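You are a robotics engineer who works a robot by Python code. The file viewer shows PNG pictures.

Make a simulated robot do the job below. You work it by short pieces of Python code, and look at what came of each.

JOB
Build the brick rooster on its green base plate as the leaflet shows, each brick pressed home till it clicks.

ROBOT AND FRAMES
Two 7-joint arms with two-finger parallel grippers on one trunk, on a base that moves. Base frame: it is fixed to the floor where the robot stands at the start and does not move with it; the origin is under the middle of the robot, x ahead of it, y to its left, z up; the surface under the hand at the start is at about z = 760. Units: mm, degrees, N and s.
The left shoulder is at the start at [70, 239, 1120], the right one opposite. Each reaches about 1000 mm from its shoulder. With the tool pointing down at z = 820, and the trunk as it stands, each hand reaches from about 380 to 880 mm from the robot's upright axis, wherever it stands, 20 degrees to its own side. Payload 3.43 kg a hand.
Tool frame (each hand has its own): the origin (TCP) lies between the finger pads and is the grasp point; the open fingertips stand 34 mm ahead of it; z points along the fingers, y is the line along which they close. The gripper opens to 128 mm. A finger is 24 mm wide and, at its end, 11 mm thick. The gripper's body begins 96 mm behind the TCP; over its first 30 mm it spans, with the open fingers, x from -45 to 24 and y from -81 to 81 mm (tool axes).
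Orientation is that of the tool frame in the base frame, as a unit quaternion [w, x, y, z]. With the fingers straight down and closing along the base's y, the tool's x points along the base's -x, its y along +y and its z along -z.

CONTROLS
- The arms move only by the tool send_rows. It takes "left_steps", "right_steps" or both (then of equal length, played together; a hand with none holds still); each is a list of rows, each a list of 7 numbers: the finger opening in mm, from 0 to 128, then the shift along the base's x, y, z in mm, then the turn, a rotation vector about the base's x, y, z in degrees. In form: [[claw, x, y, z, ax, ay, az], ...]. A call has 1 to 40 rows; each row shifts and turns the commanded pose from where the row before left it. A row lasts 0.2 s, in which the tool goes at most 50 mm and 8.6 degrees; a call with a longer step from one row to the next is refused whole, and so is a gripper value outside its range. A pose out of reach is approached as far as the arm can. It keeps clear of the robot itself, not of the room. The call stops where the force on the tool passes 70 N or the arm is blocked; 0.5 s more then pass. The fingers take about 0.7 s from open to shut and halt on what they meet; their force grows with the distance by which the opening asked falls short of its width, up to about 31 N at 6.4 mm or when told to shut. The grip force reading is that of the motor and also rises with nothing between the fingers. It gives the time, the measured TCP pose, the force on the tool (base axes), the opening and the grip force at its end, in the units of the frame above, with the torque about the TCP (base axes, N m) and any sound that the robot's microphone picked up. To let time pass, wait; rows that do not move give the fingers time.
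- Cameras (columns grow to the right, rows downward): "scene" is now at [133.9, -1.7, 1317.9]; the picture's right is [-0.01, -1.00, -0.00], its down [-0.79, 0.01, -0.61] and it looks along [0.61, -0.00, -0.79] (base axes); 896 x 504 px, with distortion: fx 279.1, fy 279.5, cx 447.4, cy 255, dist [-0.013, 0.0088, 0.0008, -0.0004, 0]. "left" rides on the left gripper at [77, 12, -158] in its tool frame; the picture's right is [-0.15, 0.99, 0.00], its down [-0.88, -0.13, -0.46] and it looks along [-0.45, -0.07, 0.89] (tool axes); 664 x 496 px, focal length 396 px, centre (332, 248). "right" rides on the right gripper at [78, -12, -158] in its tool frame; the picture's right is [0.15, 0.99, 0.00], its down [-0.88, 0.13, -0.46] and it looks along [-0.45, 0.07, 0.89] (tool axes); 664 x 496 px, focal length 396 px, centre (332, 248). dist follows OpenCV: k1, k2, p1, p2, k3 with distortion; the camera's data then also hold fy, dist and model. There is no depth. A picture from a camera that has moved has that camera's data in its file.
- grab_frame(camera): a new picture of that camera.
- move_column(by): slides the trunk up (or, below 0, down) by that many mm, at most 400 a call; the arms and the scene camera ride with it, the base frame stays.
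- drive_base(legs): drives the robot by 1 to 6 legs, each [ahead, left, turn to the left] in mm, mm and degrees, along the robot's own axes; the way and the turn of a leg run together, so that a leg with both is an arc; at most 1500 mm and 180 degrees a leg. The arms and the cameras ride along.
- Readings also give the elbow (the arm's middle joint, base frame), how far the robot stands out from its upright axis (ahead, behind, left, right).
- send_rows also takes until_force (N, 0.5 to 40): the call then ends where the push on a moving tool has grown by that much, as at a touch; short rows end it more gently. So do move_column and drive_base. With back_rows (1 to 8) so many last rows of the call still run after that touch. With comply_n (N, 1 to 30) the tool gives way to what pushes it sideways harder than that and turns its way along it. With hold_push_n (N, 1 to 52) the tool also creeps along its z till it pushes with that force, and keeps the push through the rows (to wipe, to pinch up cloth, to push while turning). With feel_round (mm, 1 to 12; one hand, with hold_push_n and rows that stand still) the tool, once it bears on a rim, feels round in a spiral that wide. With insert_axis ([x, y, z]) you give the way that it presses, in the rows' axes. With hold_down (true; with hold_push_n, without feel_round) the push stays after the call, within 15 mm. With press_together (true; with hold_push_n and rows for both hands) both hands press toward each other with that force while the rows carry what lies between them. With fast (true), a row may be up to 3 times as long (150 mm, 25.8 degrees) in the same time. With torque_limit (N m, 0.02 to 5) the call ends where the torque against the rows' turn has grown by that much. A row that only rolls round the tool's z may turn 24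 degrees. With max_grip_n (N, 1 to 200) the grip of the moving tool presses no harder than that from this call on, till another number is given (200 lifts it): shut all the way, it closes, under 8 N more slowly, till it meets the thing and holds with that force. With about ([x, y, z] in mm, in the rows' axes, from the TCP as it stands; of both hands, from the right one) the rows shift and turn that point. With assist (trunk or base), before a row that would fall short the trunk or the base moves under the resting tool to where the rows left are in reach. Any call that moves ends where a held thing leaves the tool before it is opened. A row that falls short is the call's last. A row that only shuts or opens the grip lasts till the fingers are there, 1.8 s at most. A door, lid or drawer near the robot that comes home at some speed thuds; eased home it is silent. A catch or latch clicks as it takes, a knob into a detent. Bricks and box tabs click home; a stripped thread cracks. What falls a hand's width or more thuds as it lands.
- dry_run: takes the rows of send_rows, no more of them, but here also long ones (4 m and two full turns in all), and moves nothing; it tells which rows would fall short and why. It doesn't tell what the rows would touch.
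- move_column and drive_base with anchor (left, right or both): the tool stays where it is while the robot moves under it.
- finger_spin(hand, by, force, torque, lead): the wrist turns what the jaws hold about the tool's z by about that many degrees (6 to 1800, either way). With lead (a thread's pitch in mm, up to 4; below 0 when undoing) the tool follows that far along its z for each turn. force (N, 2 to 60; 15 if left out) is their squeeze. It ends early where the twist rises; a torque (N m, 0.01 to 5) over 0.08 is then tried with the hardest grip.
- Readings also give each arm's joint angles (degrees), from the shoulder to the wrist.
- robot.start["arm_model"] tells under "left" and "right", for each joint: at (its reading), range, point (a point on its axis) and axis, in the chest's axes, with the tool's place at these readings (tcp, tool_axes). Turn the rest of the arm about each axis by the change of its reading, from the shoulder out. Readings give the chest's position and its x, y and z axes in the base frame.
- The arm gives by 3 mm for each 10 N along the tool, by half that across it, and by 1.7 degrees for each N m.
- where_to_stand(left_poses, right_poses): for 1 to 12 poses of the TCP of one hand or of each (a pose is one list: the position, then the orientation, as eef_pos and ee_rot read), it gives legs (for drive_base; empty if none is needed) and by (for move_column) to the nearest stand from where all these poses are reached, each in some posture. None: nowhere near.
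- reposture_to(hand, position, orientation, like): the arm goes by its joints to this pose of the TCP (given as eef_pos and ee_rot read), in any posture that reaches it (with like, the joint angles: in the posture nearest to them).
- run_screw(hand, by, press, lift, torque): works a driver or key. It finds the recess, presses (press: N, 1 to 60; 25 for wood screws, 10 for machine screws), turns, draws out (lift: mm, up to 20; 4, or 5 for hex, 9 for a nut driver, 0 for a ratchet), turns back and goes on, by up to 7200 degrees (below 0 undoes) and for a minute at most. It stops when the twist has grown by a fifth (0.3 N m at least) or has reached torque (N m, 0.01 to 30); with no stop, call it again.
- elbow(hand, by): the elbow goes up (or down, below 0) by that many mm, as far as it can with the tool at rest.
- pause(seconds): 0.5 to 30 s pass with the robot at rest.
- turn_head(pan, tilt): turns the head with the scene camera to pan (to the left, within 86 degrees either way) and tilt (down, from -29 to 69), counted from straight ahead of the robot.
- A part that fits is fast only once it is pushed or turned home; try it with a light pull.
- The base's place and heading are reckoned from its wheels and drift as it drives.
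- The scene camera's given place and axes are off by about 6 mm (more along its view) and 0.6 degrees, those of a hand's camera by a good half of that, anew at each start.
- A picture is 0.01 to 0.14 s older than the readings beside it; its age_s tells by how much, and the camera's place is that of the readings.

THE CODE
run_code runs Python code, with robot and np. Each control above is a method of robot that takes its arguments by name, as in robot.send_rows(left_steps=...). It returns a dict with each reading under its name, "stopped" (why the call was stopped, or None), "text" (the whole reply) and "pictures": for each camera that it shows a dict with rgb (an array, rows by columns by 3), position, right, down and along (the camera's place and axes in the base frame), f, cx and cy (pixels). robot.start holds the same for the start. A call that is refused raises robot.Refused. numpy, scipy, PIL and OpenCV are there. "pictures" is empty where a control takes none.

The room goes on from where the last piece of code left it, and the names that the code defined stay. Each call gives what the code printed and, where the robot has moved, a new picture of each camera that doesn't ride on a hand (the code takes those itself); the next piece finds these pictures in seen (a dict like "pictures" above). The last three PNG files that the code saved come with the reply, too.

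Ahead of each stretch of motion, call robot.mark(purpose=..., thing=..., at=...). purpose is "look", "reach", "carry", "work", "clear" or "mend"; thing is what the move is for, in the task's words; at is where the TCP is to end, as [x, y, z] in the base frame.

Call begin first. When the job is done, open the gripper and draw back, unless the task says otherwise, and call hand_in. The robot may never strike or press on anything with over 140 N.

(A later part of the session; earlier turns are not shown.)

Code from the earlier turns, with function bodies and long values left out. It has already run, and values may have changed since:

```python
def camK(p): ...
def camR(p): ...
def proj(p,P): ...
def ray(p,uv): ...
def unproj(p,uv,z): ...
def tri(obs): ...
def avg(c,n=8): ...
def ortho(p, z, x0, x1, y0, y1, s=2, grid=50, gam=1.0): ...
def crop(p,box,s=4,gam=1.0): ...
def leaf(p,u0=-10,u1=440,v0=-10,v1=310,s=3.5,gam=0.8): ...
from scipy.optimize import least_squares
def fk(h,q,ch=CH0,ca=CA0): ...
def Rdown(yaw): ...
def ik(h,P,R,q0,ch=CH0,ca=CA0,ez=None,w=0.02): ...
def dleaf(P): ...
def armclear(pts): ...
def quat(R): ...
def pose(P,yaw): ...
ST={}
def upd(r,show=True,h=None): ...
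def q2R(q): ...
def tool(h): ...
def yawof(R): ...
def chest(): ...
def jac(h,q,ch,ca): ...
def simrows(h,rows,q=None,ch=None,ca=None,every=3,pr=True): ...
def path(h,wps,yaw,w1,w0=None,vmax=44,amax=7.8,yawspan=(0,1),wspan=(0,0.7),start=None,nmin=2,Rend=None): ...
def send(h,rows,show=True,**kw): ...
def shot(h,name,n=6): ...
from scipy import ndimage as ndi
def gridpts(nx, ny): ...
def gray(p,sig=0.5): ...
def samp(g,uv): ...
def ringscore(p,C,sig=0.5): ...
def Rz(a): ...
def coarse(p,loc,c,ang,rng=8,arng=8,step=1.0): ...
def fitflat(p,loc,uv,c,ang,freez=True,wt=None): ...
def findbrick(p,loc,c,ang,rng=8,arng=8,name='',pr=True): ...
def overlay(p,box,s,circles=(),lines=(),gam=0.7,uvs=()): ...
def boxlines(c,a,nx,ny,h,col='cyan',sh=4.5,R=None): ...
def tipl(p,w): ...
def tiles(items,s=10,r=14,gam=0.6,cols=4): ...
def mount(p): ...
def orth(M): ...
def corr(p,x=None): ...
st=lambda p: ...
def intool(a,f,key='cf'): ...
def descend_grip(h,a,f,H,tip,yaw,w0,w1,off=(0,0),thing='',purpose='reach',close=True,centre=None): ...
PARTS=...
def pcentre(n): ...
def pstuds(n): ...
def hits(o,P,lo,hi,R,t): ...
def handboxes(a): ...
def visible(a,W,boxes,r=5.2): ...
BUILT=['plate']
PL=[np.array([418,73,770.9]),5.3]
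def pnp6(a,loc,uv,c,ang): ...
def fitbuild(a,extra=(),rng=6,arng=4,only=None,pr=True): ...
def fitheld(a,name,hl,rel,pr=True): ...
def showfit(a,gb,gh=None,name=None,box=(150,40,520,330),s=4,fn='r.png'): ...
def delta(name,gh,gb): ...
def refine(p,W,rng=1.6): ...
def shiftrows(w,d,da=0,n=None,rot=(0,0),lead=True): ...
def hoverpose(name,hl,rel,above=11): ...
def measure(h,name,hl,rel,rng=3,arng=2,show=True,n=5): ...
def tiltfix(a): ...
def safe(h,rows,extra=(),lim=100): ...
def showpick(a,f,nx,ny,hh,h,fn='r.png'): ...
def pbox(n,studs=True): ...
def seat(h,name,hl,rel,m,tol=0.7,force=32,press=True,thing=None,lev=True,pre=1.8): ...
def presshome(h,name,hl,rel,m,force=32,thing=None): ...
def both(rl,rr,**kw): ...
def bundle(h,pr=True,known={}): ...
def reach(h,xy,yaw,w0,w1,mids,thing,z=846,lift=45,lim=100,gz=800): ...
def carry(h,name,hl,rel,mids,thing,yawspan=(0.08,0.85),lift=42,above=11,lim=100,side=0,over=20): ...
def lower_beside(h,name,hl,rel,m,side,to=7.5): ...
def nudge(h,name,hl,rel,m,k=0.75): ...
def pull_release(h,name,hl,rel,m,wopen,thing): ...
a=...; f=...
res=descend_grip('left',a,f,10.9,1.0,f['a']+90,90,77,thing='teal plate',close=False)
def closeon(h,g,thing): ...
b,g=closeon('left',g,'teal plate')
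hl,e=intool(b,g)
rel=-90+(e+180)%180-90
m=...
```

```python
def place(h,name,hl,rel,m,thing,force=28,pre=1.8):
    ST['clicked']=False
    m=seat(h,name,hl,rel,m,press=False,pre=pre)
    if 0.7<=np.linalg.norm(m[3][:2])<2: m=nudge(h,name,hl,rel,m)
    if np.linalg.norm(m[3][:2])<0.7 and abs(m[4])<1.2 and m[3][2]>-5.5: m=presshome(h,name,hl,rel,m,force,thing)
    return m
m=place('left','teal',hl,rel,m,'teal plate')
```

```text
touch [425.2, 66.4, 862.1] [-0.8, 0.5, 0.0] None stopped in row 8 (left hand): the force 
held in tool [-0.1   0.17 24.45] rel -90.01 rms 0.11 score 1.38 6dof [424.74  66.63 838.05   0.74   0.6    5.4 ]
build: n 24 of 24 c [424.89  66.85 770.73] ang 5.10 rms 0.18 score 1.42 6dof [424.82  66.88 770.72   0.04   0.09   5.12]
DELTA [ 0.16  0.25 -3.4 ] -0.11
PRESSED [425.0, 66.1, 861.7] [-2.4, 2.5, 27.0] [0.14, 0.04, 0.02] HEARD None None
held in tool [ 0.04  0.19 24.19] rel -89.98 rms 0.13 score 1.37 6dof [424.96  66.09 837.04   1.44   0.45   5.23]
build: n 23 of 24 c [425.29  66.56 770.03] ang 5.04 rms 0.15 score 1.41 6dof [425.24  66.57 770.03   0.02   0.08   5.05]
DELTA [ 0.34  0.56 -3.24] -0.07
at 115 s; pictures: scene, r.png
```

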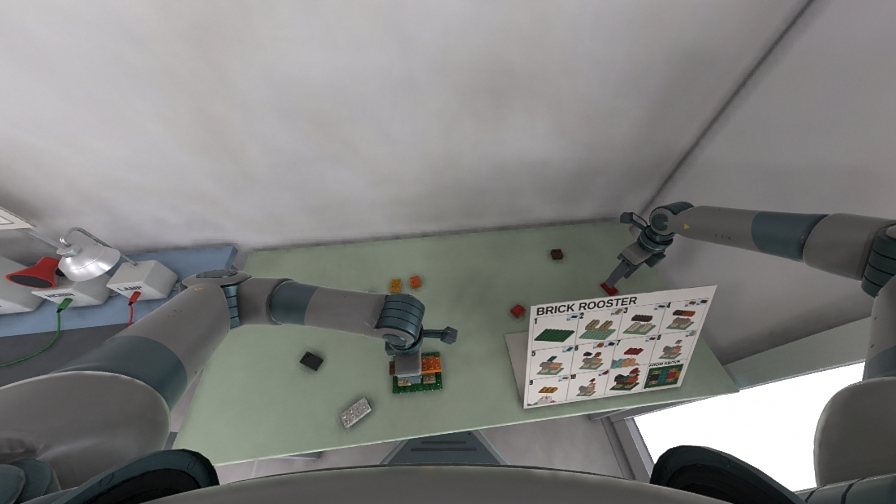

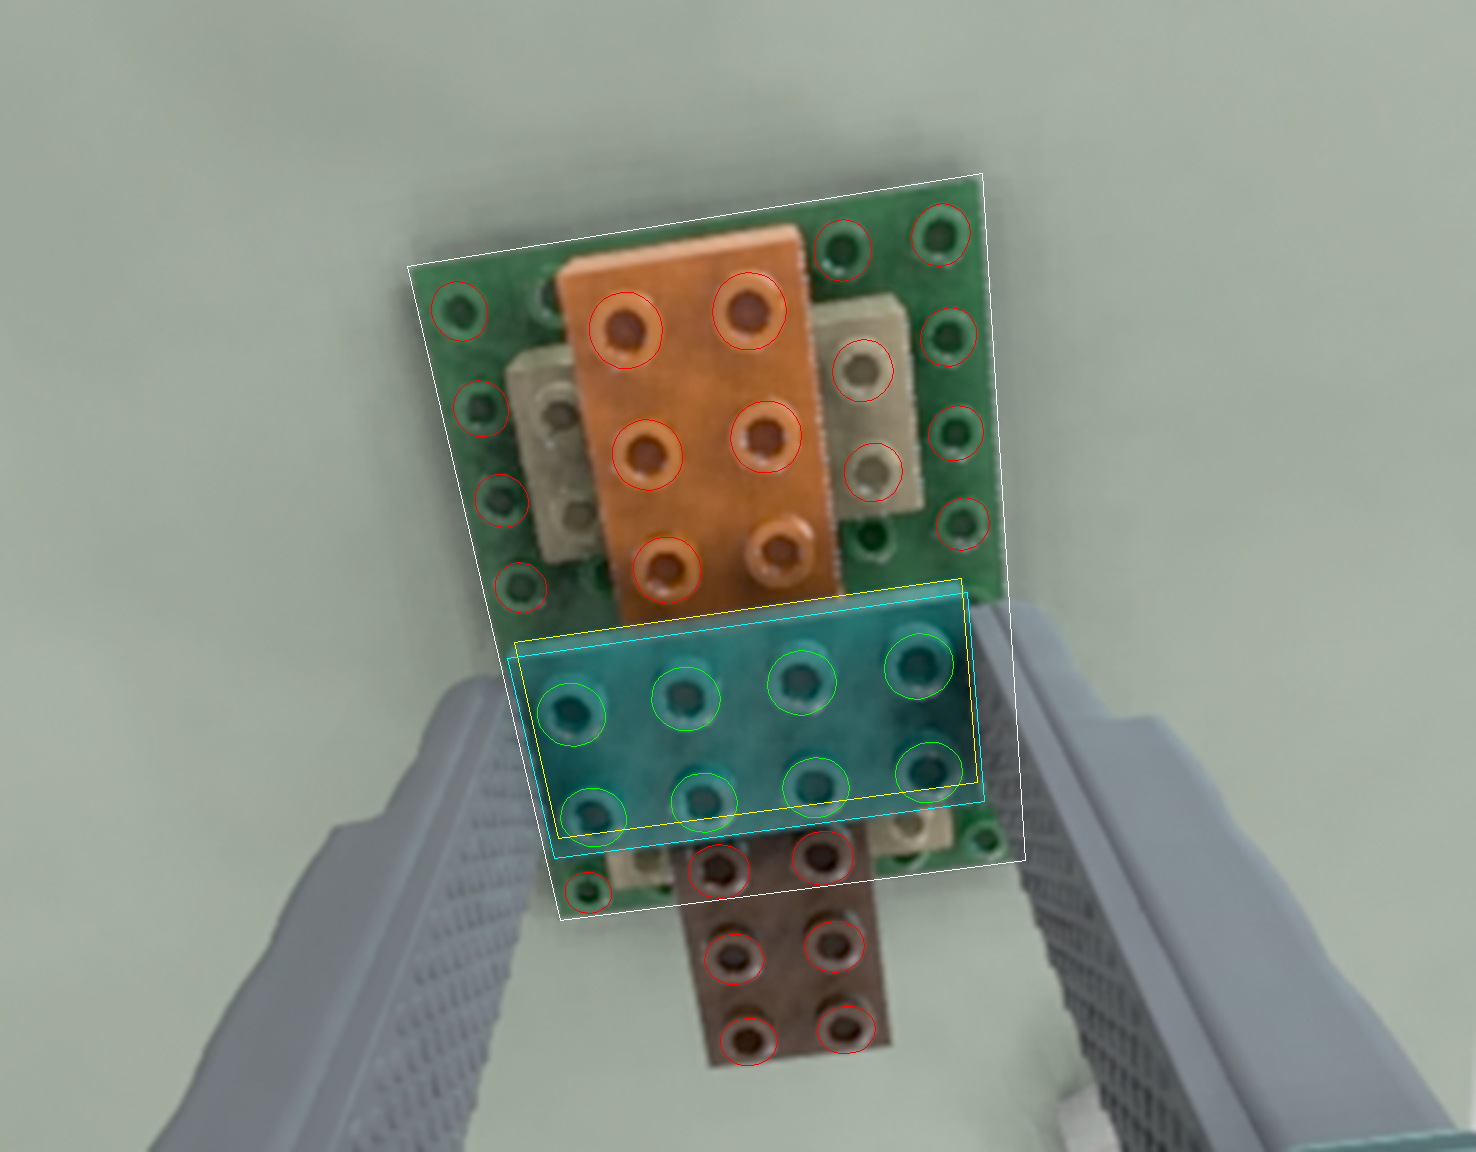

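```python
robot.mark(purpose='mend',thing='teal plate (no click, 0.6 mm off)',at=[425,67,858])
d=m[3]
r=send('left',[[0,0,0,5,0,0,0],[0,0,0,4.5,0,0,0],[0,d[0]*0.8,d[1]+0.2,0.8,0,0,0],[0,0,0,0,0,0,0]])
m=measure('left','teal',hl,rel,rng=2,arng=0)
```

```text
{'t': 116.0, 'stopped': None, 'left_eef_pos': [425.0, 67.3, 862.7], 'left_ee_rot': [0.002, 0.739, -0.674, 0.0], 'left_force': [0.0, 0.9, 0.6], 'left_ft_torque': [0.02, 0.0, -0.01], 'left_width': 62.7, 'left_gripper_force': 30.4, 'left_joint angles': [50.4, 27.2, -93.8, 129.6, -131.2, 95.3, 16.8], 'left_elbow': [464.0, 406.7, 1090.9]} {"left joints allow a turn about the tool's z of": [230.0, -170.0], 'stops so far': '1, the hardest at 95 N'}
held in tool [ 0.15  0.21 23.92] rel -90.01 rms 0.14 score 1.38 6dof [424.82  66.89 838.74   1.3    0.61   5.36]
build: n 22 of 22 c [424.96  66.38 771.11] ang 5.06 rms 0.17 score 1.42 6dof [424.9   66.35 771.12  -0.05   0.11   5.07]
DELTA [ 0.16 -0.43 -3.84] -0.12
at 116 s; pictures: scene, r.png
```

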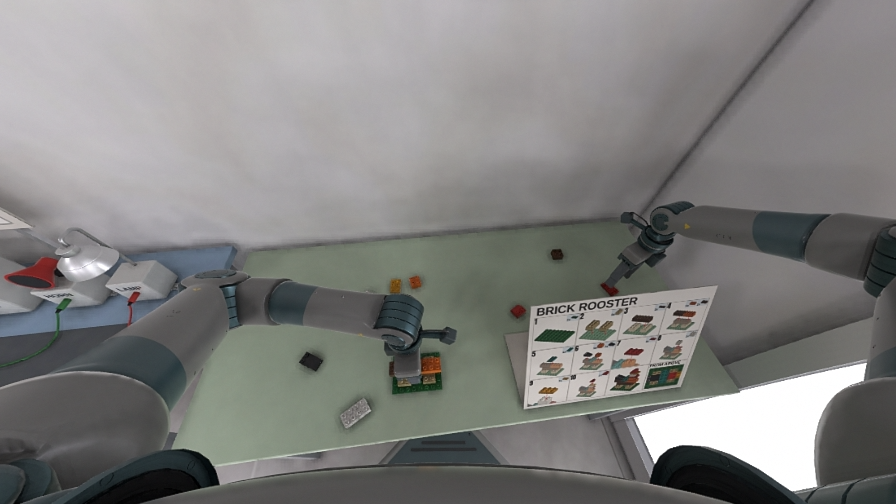

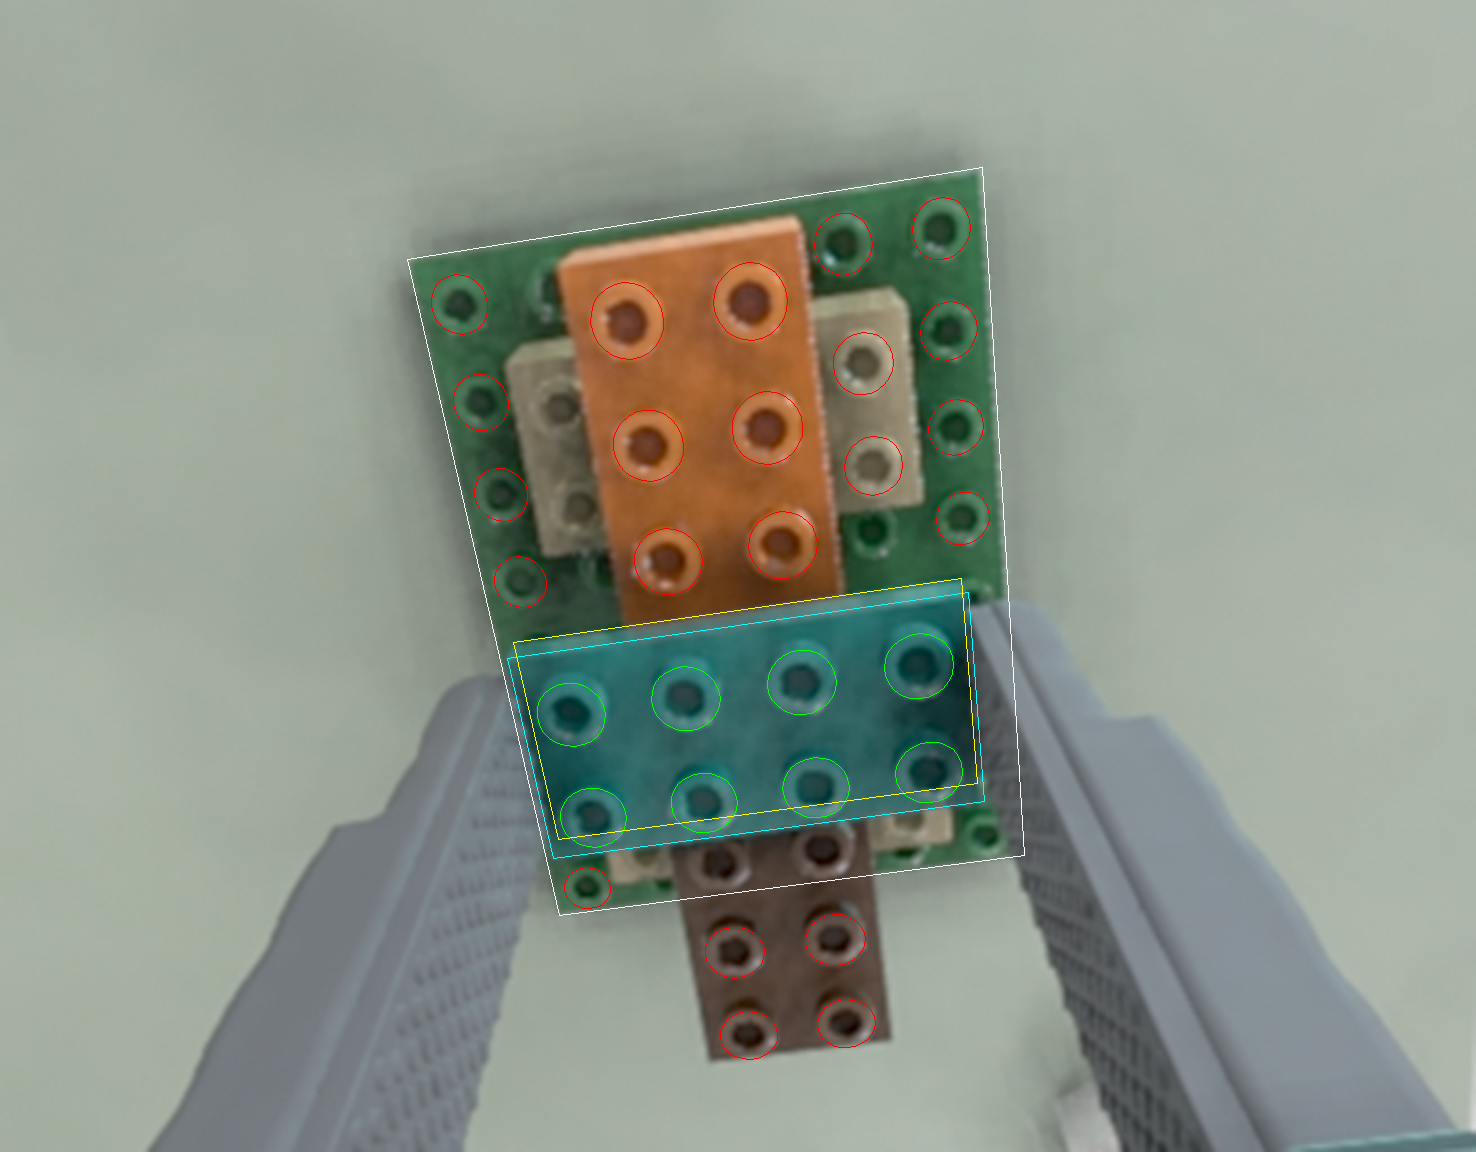

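```python
m=presshome('left','teal',hl,rel,m,32,'teal plate')
```

```text
PRESSED [424.9, 68.6, 858.6] [-1.2, 3.6, 32.9] [0.09, 0.08, 0.08] HEARD click None
held in tool [ 0.02  0.16 24.03] rel -89.92 rms 0.12 score 1.40 6dof [424.75  67.82 833.7    0.98   0.65   5.37]
build: n 24 of 24 c [424.67  67.47 770.72] ang 5.11 rms 0.14 score 1.45 6dof [424.61  67.45 770.71  -0.03   0.1    5.13]
DELTA [-0.06 -0.3   0.89] -0.08
at 118 s; pictures: scene, r.png
```

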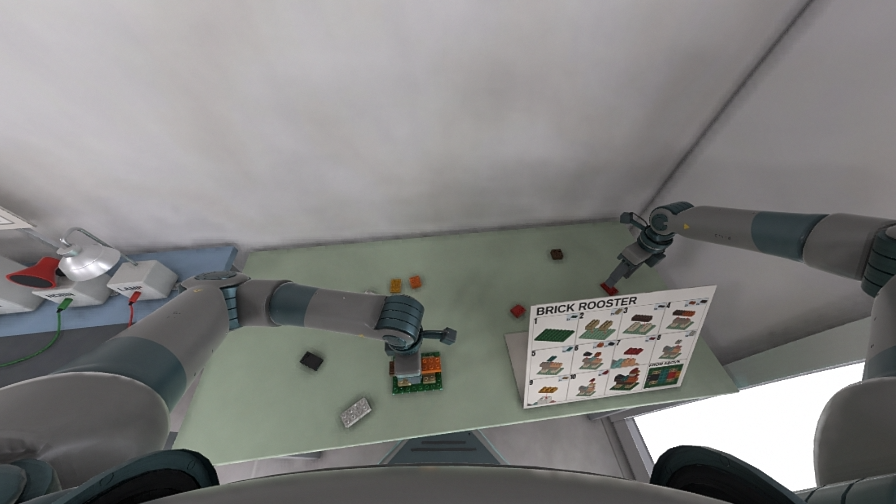

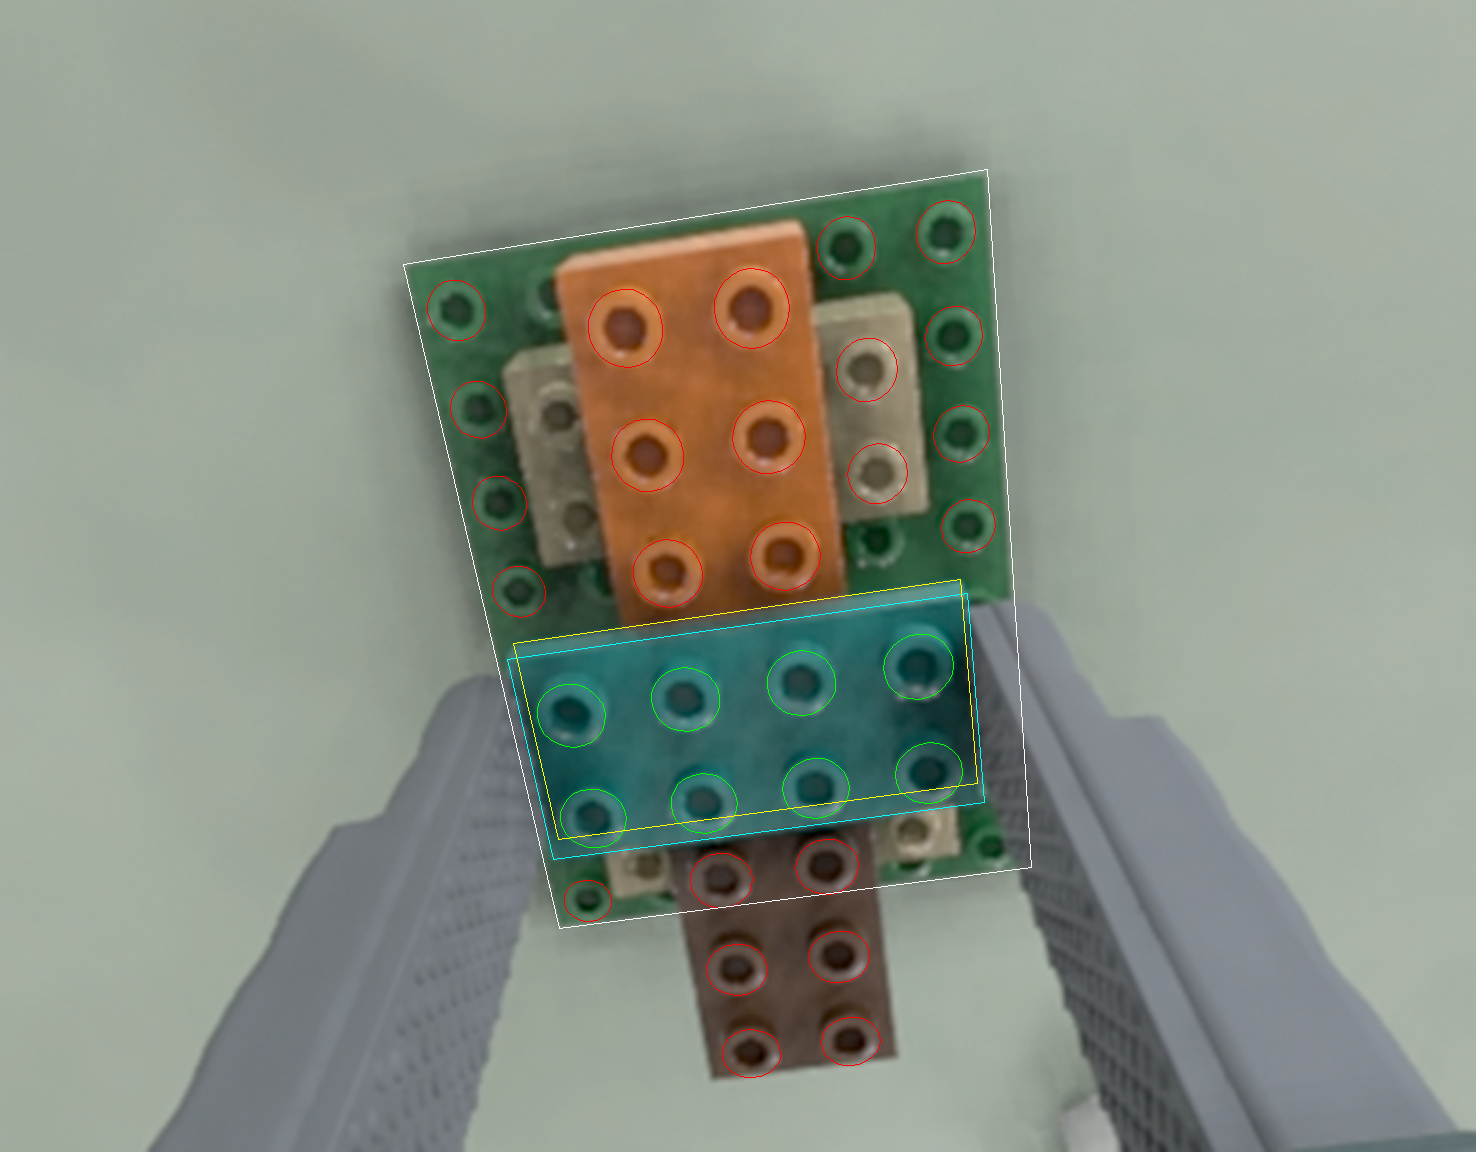

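```python
def pull_release(h,name,hl,rel,m,wopen,thing):
    a0,gh0,gb0,d0,_=m; z0=a0['tcp'][2]; w=ST[h+'_width']
    F=ST[h+'_force'][2]; up=F*0.345+2.3
    robot.mark(purpose='work',thing='light pull on the '+thing,at=(a0['tcp']+[0,0,2]).round().tolist())
    r=send(h,[[0,0,0,up*k,0,0,0] for k in (0.42,0.38,0.2)]+[[0,0,0,0,0,0,0]],show=False)
    print('pull force',r[h+'_force'],r.get('heard'),r['stopped'])
    a,gh,gb,d,da=measure(h,name,hl,rel,rng=2,arng=0,show=False)
    rise=a['tcp'][2]-z0; print('rise %.2f'%rise,'gap change %.2f'%(d0[2]-d[2]))
    if abs(d0[2]-d[2])>0.8: print('CAME LOOSE?'); return False
    BUILT.append(name)
    robot.mark(purpose='clear',thing=thing,at=(a0['tcp']+[0,0,45]).round().tolist())
    r=send(h,[[0,0,0,-max(rise,0)-1.0,0,0,0],[w-4,0,0,0,0,0,0],[w-0.5,0,0,0,0,0,0],[w+3,0,0,0,0,0,0],[wopen,0,0,0,0,0,0]],show=False)
    print('released',r[h+'_force'],r[h+'_width'],r.get('heard'),r['stopped'])
    a=corr(shot(h,name+' released',4)); gb=fitbuild(a,rng=4,arng=2); PL[:]=[gb['cf'],gb['a']]
    return True
if ST['clicked'] and pull_release('left','teal',hl,rel,m,74,'teal plate'):
    a=reach('left',(457,354),60,74,60,[(436,170,890),(453,320,865)],'black slope',lift=28,z=835,gz=796)
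    if a: crop(a,(230,80,440,290),5.5,0.5).save('l.png')
```

```text
pull force [-0.2, 0.2, -0.6] None None
held in tool [-0.1   0.17 24.24] rel -89.99 rms 0.14 score 1.38 6dof [424.91  67.81 836.3    1.15   0.98   5.54]
build: n 24 of 24 c [424.81  67.35 773.49] ang 5.22 rms 0.18 score 1.44 6dof [424.7   67.33 773.49  -0.03   0.17   5.25]
DELTA [-0.08 -0.41  1.07] -0.04
rise 2.79 gap change -0.19
released [-0.2, 0.1, 0.5] 74.2 None None
build: n 33 of 33 c [424.25  67.42 770.4 ] ang 4.79 rms 0.16 score 1.41 6dof [424.19  67.41 770.39  -0.01   0.08   4.81]
clear 269 n 11 q end [  53.   65. -103.  121. -131.   61.  -51.] every row is in reach
{'t': 122.9, 'stopped': None, 'left_eef_pos': [455.9, 355.7, 833.8], 'left_ee_rot': [-0.004, -0.502, 0.865, -0.003], 'left_force': [0.6, 0.0, 0.6], 'left_ft_torque': [0.01, -0.03, 0.01], 'left_width': 61.0, 'left_gripper_force': 0.1, 'left_joint angles': [55.3, 67.8, -100.1, 125.5, -127.6, 65.0, -52.4], 'left_elbow': [314.9, 622.9, 1229.1]} {"left joints allow a turn about the tool's z of": [130.0, -230.0], 'stops so far': '1, the hardest at 95 N'}
at 123 s; pictures: scene, l.png
```

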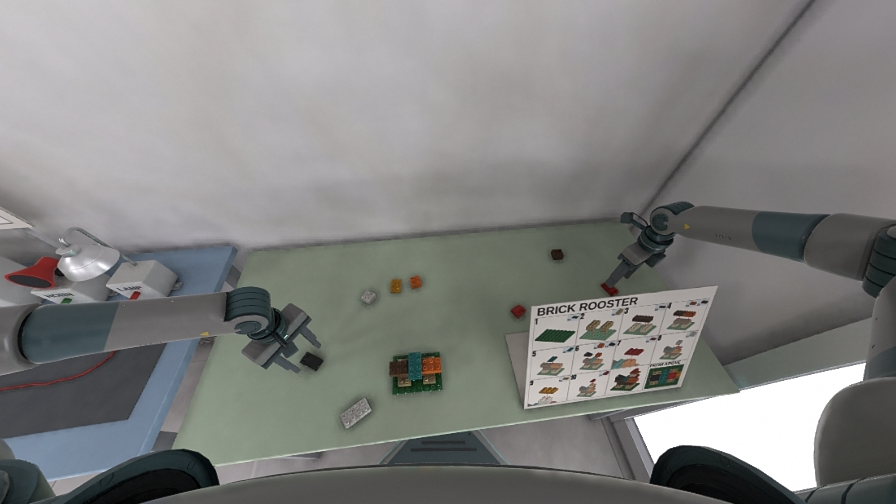

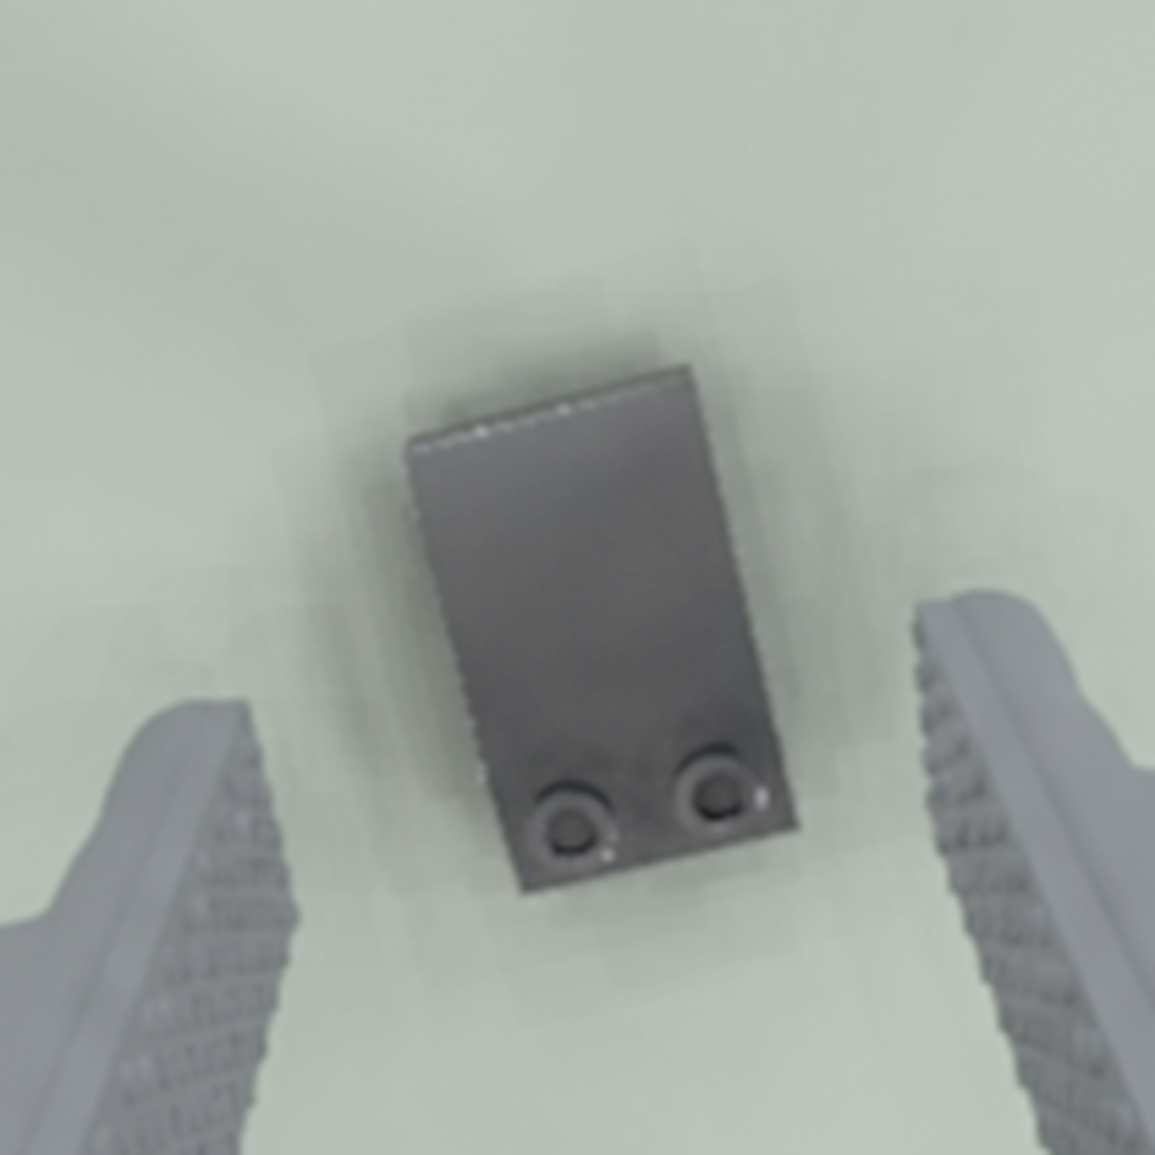

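```python
def slope_edges(name,lip=5.5,sh=0.2):
    L=PARTS[name][1]*8-sh; Wd=16-sh; s=1 if name=='black' else -1; zt=-4.5; zb=-23.7; yk=(PARTS[name][1]*8-16)
    E={'back':((-Wd,s*L,zt),(Wd,s*L,zt)),'frontb':((-Wd,-s*L,zb),(Wd,-s*L,zb)),'frontt':((-Wd,-s*L,zb+lip),(Wd,-s*L,zb+lip)),'backb':((-Wd,s*L,zb),(Wd,s*L,zb)),'knee':((-Wd,s*yk,zt),(Wd,s*yk,zt))}
    for k,x in(('m',-Wd),('p',Wd)):
        E['top'+k]=((x,s*L,zt),(x,s*yk,zt)); E['slope'+k]=((x,s*yk,zt),(x,-s*L,zb+lip))
    return {k:np.array(v,float) for k,v in E.items()}
def edgeobs(a,E,c,ang,keys,rng=2.5,n=12):
    obs=[]; img=ndi.gaussian_filter(a['rgb'].astype(float),(0.6,0.6,0)); t=np.arange(-rng,rng+.01,0.1)
    for k in keys:
        P=E[k]; s=np.linspace(0.12,0.88,n)[:,None]; Pl=P[0]*(1-s)+P[1]*s
        uv=proj(a,Pl@Rz(ang).T+c); tg=uv[-1]-uv[0]; tg/=np.linalg.norm(tg); nr=np.array([-tg[1],tg[0]])
        for i in range(n):
            prof=np.stack([np.mean([samp(img[...,ch],uv[i]+t[:,None]*nr+o*tg) for o in(-1,0,1)],0) for ch in range(3)],-1)
            g=np.linalg.norm(ndi.gaussian_filter1d(np.gradient(prof,axis=0),3,axis=0),axis=1); mx=g.max()
            w=np.clip(g-0.7*mx,0,None); obs.append((k,s[i,0],uv[i]+nr*(w@t)/w.sum(),nr,mx))
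    return obs
def fitslope(a,name,c,ang,keys,zprior=None,lip=5.5,free=False,pr=True,rng=6,arng=8,shp=(0.2,0.15)):
    loc=pstuds(name)-pcentre(name)
    s,c,ang=coarse(a,loc,np.array(c,float),ang,rng,arng)
    uv,sc=refine(a,loc@Rz(ang).T+c); c,ang,_=fitflat(a,loc,uv,c,ang,freez=False); sh=shp[0]
    for it in range(3):
        uv,sc=refine(a,loc@Rz(ang).T+c)
        obs=edgeobs(a,slope_edges(name,lip,sh),c,ang,keys,rng=3 if it==0 else 1.8)
        def F(x):
            E=slope_edges(name,x[4],x[5]); R=Rz(x[3])
            e=[((proj(a,loc@R.T+x[:3])-uv)/0.15).ravel()]
            P=np.array([E[k][0]*(1-s)+E[k][1]*s for k,s,*_ in obs]); u=proj(a,P@R.T+x[:3])
            e.append(np.array([(u[i]-o[2])@o[3] for i,o in enumerate(obs)])/0.5)
            e.append([(x[4]-lip)/(2 if free else .01),(x[5]-shp[0])/shp[1]])
            if zprior: e.append([(x[2]-zprior[0])/zprior[1]])
            return np.concatenate(e)
        so=least_squares(F,[*c,ang,lip,sh],loss='soft_l1'); c,ang,sh=so.x[:3],so.x[3],so.x[5]
    if pr:
        er=so.fun[4:4+len(obs)]*.5
        print(name,'fit',so.x.round(2),'studs res',(so.fun[:4]*.15).round(2),'score',sc.round(2),{k:(round(float(np.mean([er[i] for i,o in enumerate(obs) if o[0]==k])),2),round(float(np.std([er[i] for i,o in enumerate(obs) if o[0]==k])),2)) for k in keys})
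    return dict(cf=c,c=c,a=ang,uv=uv,sc=sc,loc=loc,p=a,E=slope_edges(name,so.x[4],sh),obs=obs,x6=None)
def showslope(a,f,fn='l.png',box=(230,90,440,290),s=5.5):
    overlay(a,box,s,circles=[(f['loc']@Rz(f['a']).T+f['cf'],'lime')],lines=[(v@Rz(f['a']).T+f['cf'],'cyan') for k,v in f['E'].items() if k!='backb'],uvs=[np.array([o[2] for o in f['obs']])],gam=0.5).save(fn)
KB=['back','frontb','topm','topp','slopem','slopep']
f=fitslope(a,'black',(457,355,783.3),-27,KB,zprior=(783.3,0.7),free=True,shp=(0.2,0.4)); showslope(a,f); print(intool(a,f))
```

```text
black fit [453.31 354.22 782.55 -23.02   7.17   0.37] studs res [-0.17  0.25 -0.14  0.24] score [1.23 1.24] {'back': (0.14, 0.05), 'frontb': (0.3, 0.76), 'topm': (0.24, 0.1), 'topp': (0.08, 0.08), 'slopem': (-0.05, 0.17), 'slopep': (0.03, 0.25)}
(array([ 2.43,  1.58, 51.29]), -83.25)
at 123 s; pictures: l.png
```

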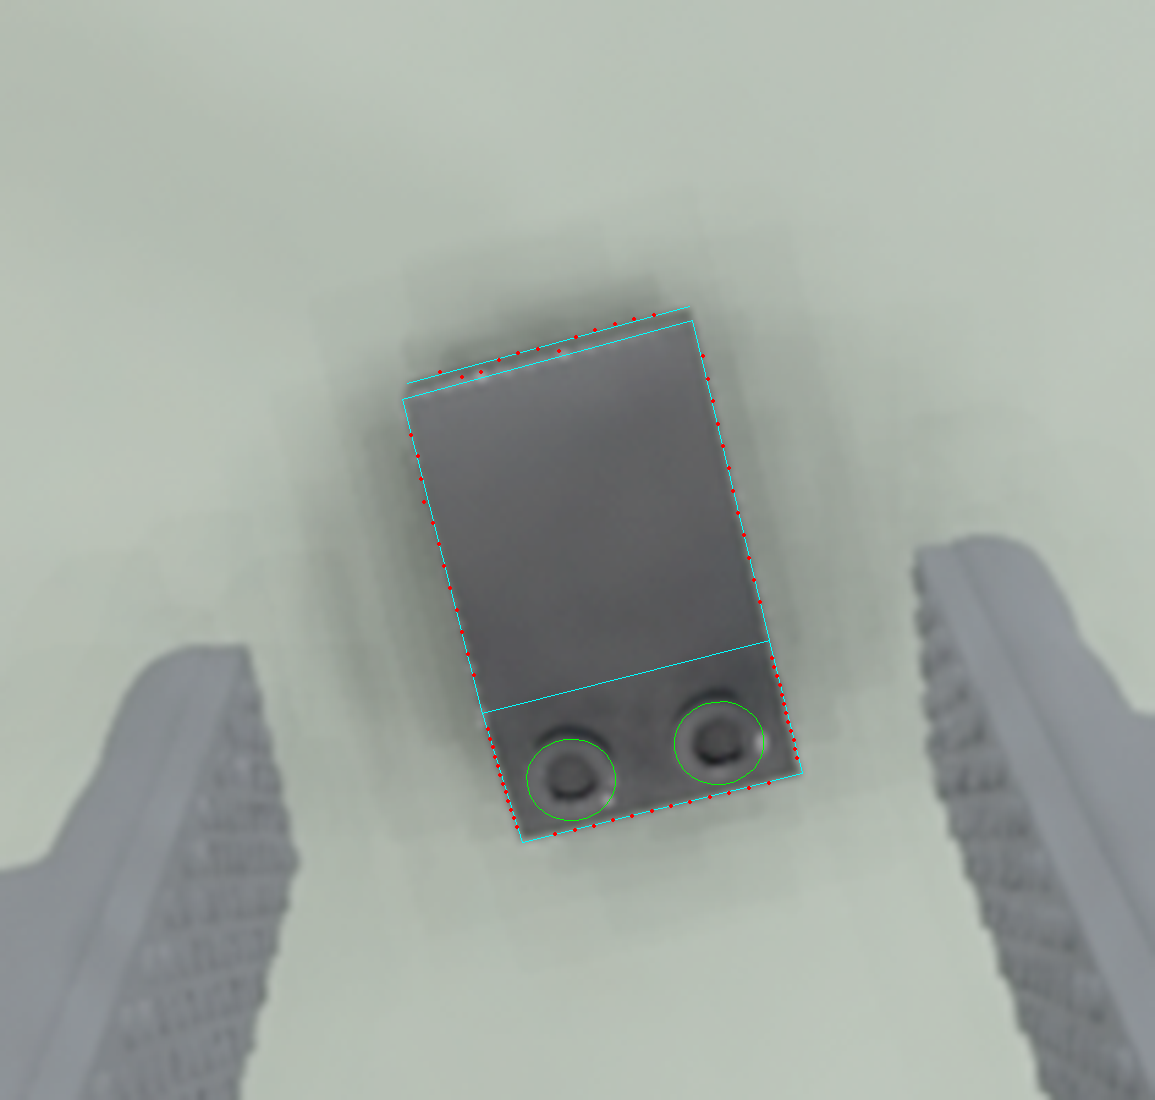

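```python
def grip_slope(h,name,a,f,yaw,off,tip,w0,w1,thing,keys):
    tgt=f['cf']+Rdown(yaw)@np.array([off,0,0])+[0,0,-23.7+34+tip]
    robot.mark(purpose='reach',thing=thing,at=tgt.round().tolist())
    r=send(h,path(h,[tgt],yaw,w1,w0,start=st(a),vmax=12,yawspan=(0,.6)),until_force=6)
    if r['stopped']: print('STOPPED'); return None
    b=corr(shot(h,thing+' down',4)); g=fitslope(b,name,f['cf'],f['a'],keys,zprior=(783.1,0.7),lip=6.4,rng=3,arng=2,shp=(0.35,0.15)); print(intool(b,g))
    if g['sc'].min()<0.5 or np.linalg.norm(g['cf'][:2]-f['cf'][:2])>3.5: print('NOT THERE'); return None
    r=send(h,[[0,0,0,0,0,0,0]],show=False); print('closed',r[h+'_width'],r[h+'_gripper_force'],r[h+'_force'],r['stopped'],r[h+'_eef_pos'])
    b2=corr(shot(h,thing+' gripped',6)); g2=fitslope(b2,name,g['cf'],g['a'],keys,zprior=(783.1,0.7),lip=6.4,rng=3,arng=2,shp=(0.35,0.15)); print(intool(b2,g2))
    return b,g,b2,g2
res=grip_slope('left','black',a,f,f['a']+90,-3,2.0,60,46,'black slope',KB)
if res: b0,g0,b,g=res; showslope(b,g)
```

```text
{'t': 125.0, 'stopped': None, 'left_eef_pos': [454.6, 356.8, 795.4], 'left_ee_rot': [-0.001, -0.55, 0.835, 0.0], 'left_force': [0.1, -0.2, 0.1], 'left_ft_torque': [-0.03, -0.01, -0.05], 'left_width': 45.8, 'left_gripper_force': 0.0, 'left_joint angles': [52.1, 65.1, -101.4, 120.9, -131.3, 61.9, -45.0], 'left_elbow': [323.5, 611.1, 1211.6]} {"left joints allow a turn about the tool's z of": [150.0, -230.0], 'stops so far': '1, the hardest at 95 N'}
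black fit [452.25 354.09 782.2  -23.01   6.4    0.31] studs res [-0.33  0.48 -0.26  0.22] score [1.16 1.27] {'back': (0.22, 0.1), 'frontb': (0.02, 0.09), 'topm': (0.22, 0.1), 'topp': (0.06, 0.1), 'slopem': (0.0, 0.26), 'slopep': (0.03, 0.3)}
(array([ 2.85,  0.68, 12.8 ]), -89.72)
closed 30.6 31.1 [0.6, 0.1, 0.2] None [454.4, 356.6, 795.7]
black fit [452.81 353.72 782.59 -23.16   6.4    0.32] studs res [-0.49  0.39 -0.19  0.26] score [1.11 1.19] {'back': (0.27, 0.08), 'frontb': (-0.01, 0.06), 'topm': (0.42, 0.17), 'topp': (-0.02, 0.17), 'slopem': (-0.17, 0.62), 'slopep': (0.13, 0.47)}
(array([ 2.77, -0.04, 12.65]), -89.95)
at 126 s; pictures: scene, l.png
```

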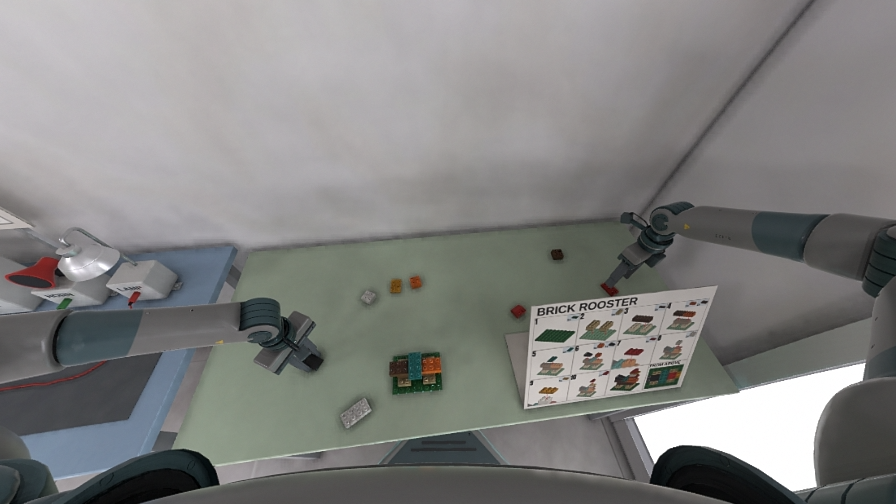

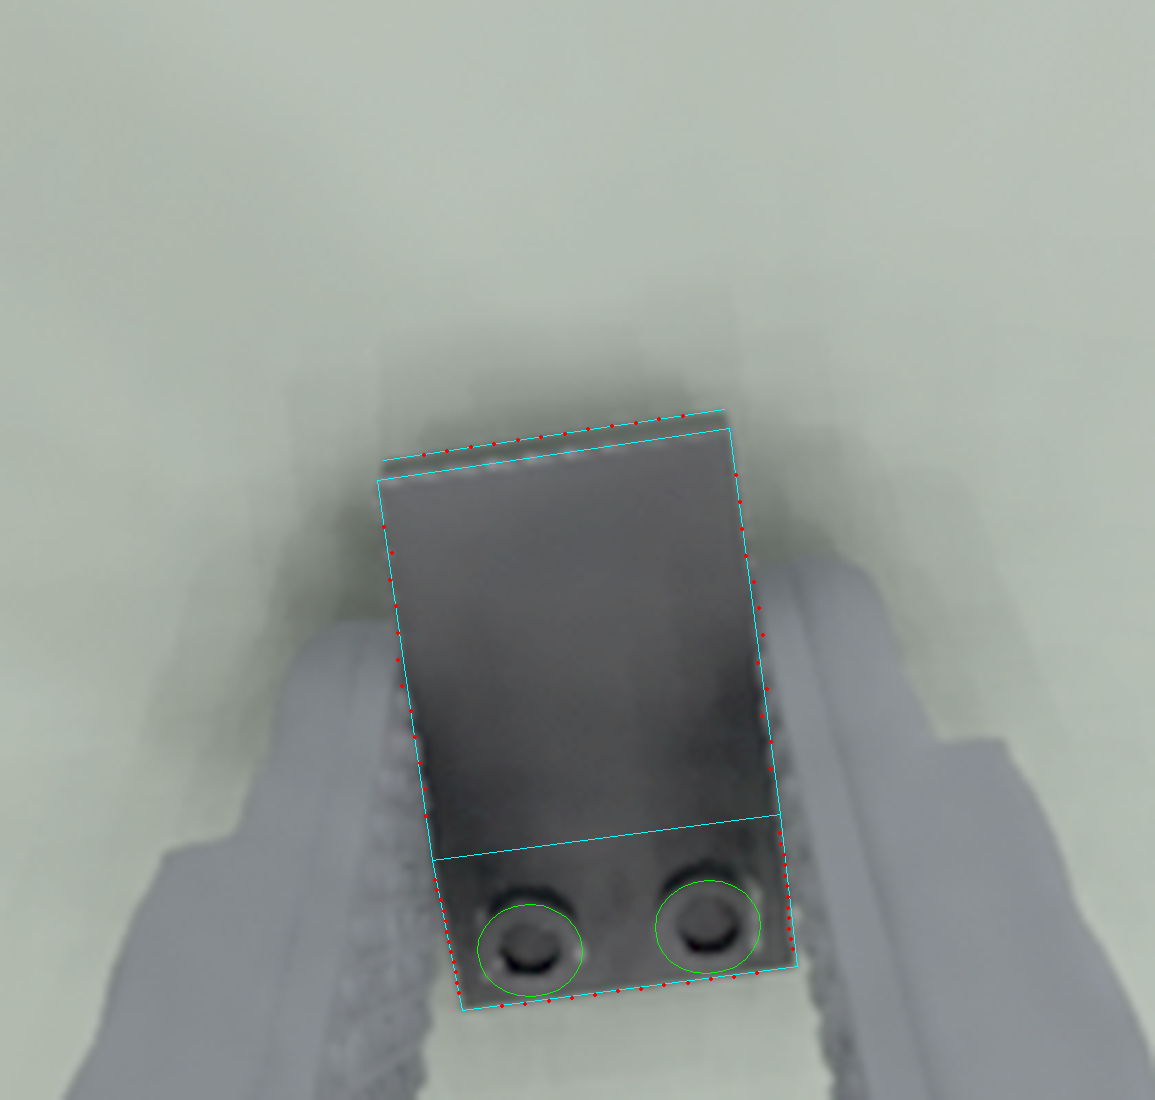

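```python
FIXED={}
fitheld0=fitheld
def fitheld(a,name,hl,rel,pr=True):
    if name not in FIXED: return fitheld0(a,name,hl,rel,pr)
    hl,rel,ref=FIXED[name]; loc=pstuds(name)-pcentre(name)
    c=a['tcp']+a['Rt']@np.array(hl); ang=yawof(a['Rt'])+rel
    Rh=a['Rt']@Rdown(0).T@Rz(rel)
    uv,sc=refine(a,loc@Rh.T+c)
    if pr: print('held (fixed) stud shift px',(uv-ref).round(2).tolist(),'score',sc.round(2))
    lo,hi=pbox(name)
    return dict(cf=c,a=ang,uv=uv,sc=sc,loc=loc,box=(lo-pcentre(name),hi-pcentre(name),Rz(ang),c),Rh=Rh,x6=None)
BIAS=np.zeros(3)
def delta(name,gh,gb):
    d=gb['cf']+Rz(gb['a'])@pcentre(name)-gh['cf']
    if 'Rh' in gh:   # compare at the part's underside
        v=np.array([0,0,-PARTS[name][5]-4.5]); d=d+v-gh['Rh']@v
    return d+BIAS,(gb['a']-gh['a']+180)%360-180
hl=np.array([2.8,0.05,12.6]); rel=-89.97; FIXED['black']=(hl,rel,g['uv'])
BIAS=np.array([-0.05,0.25,0])
m=carry('left','black',hl,rel,[(440,230,875)],'black slope',lift=45,above=14,side=3,over=16)
```

```text
clear 305 n 11 q end [  49.   34.  -95.  132. -134.   93.   13.] every row is in reach
{'t': 128.3, 'stopped': None, 'left_eef_pos': [421.6, 111.6, 873.1], 'left_ee_rot': [-0.002, 0.736, -0.677, -0.001], 'left_force': [-0.1, -0.4, 0.6], 'left_ft_torque': [0.0, 0.0, -0.02], 'left_width': 30.6, 'left_gripper_force': 30.5, 'left_joint angles': [50.6, 33.5, -93.3, 133.9, -131.2, 95.1, 14.5], 'left_elbow': [449.9, 446.2, 1106.7]} {"left joints allow a turn about the tool's z of": [220.0, -180.0], 'stops so far': '1, the hardest at 95 N'}
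held (fixed) stud shift px [[0.31, 0.54], [0.91, 0.73]] score [1.34 1.01]
build: n 22 of 23 c [424.56  66.89 770.41] ang 4.93 rms 0.21 score 1.44 6dof [424.47  66.81 770.4   -0.11   0.11   4.93]
DELTA [ -0.83  -0.89 -13.38] 0.14
at 128 s; pictures: scene, r.png
```

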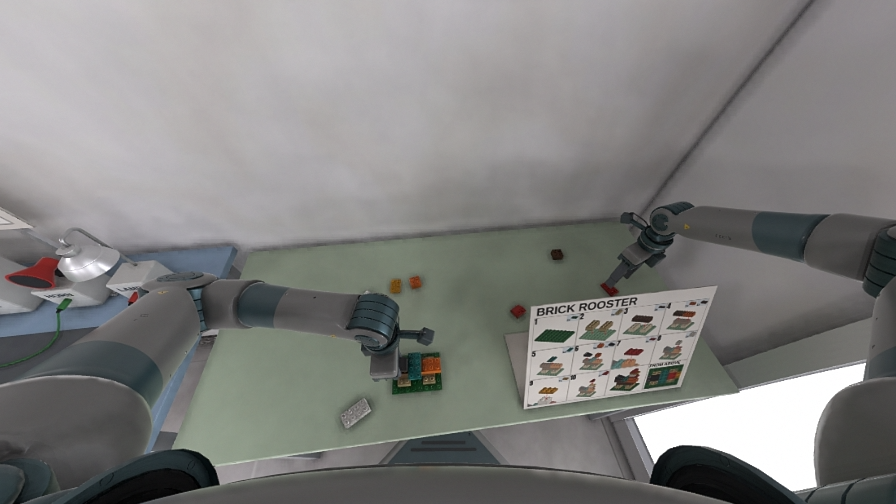

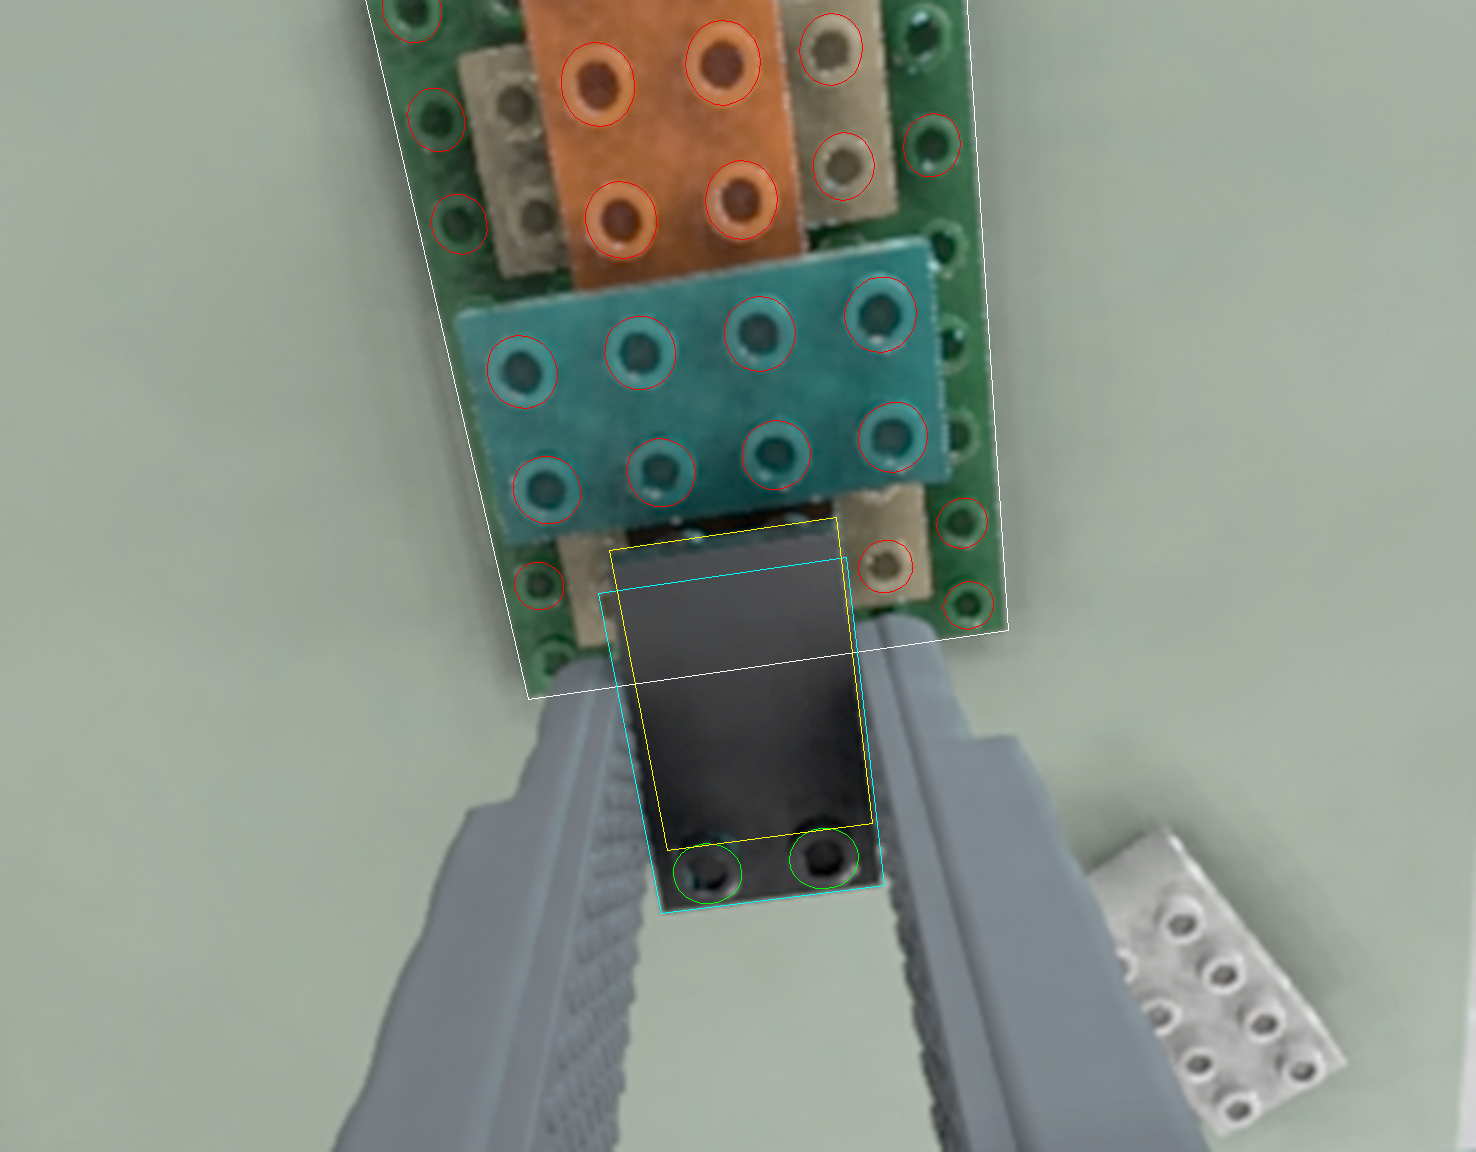

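```python
a=m[0]; gh=m[1]
gg=fitslope(a,'black',gh['cf'],gh['a'],['back','topm','topp'],zprior=(gh['cf'][2],0.05),lip=6.4,rng=1,arng=0,shp=(0.32,0.05)); print(intool(a,gg))
m,stp=lower_beside('left','black',hl,rel,m,0.9,to=5.3)
```

```text
black fit [422.02 108.02 860.58   5.12   6.4    0.42] studs res [-0.74  0.14 -0.99 -0.09] score [1.34 1.01] {'back': (-0.02, 0.13), 'topm': (0.3, 0.22), 'topp': (0.06, 0.11)}
(array([ 2.55, -0.11, 12.61]), -89.64)
lowered [418.8, 111.8, 864.7] [-0.7, 0.6, 0.4] None
held (fixed) stud shift px [[0.25, 0.56], [0.43, 0.33]] score [1.36 1.14]
build: n 22 of 23 c [423.53  67.24 770.44] ang 4.92 rms 0.18 score 1.44 6dof [423.48  67.2  770.38  -0.07   0.08   4.92]
DELTA [ 0.63 -0.55 -5.03] 0.16
at 129 s; pictures: scene, r.png
```

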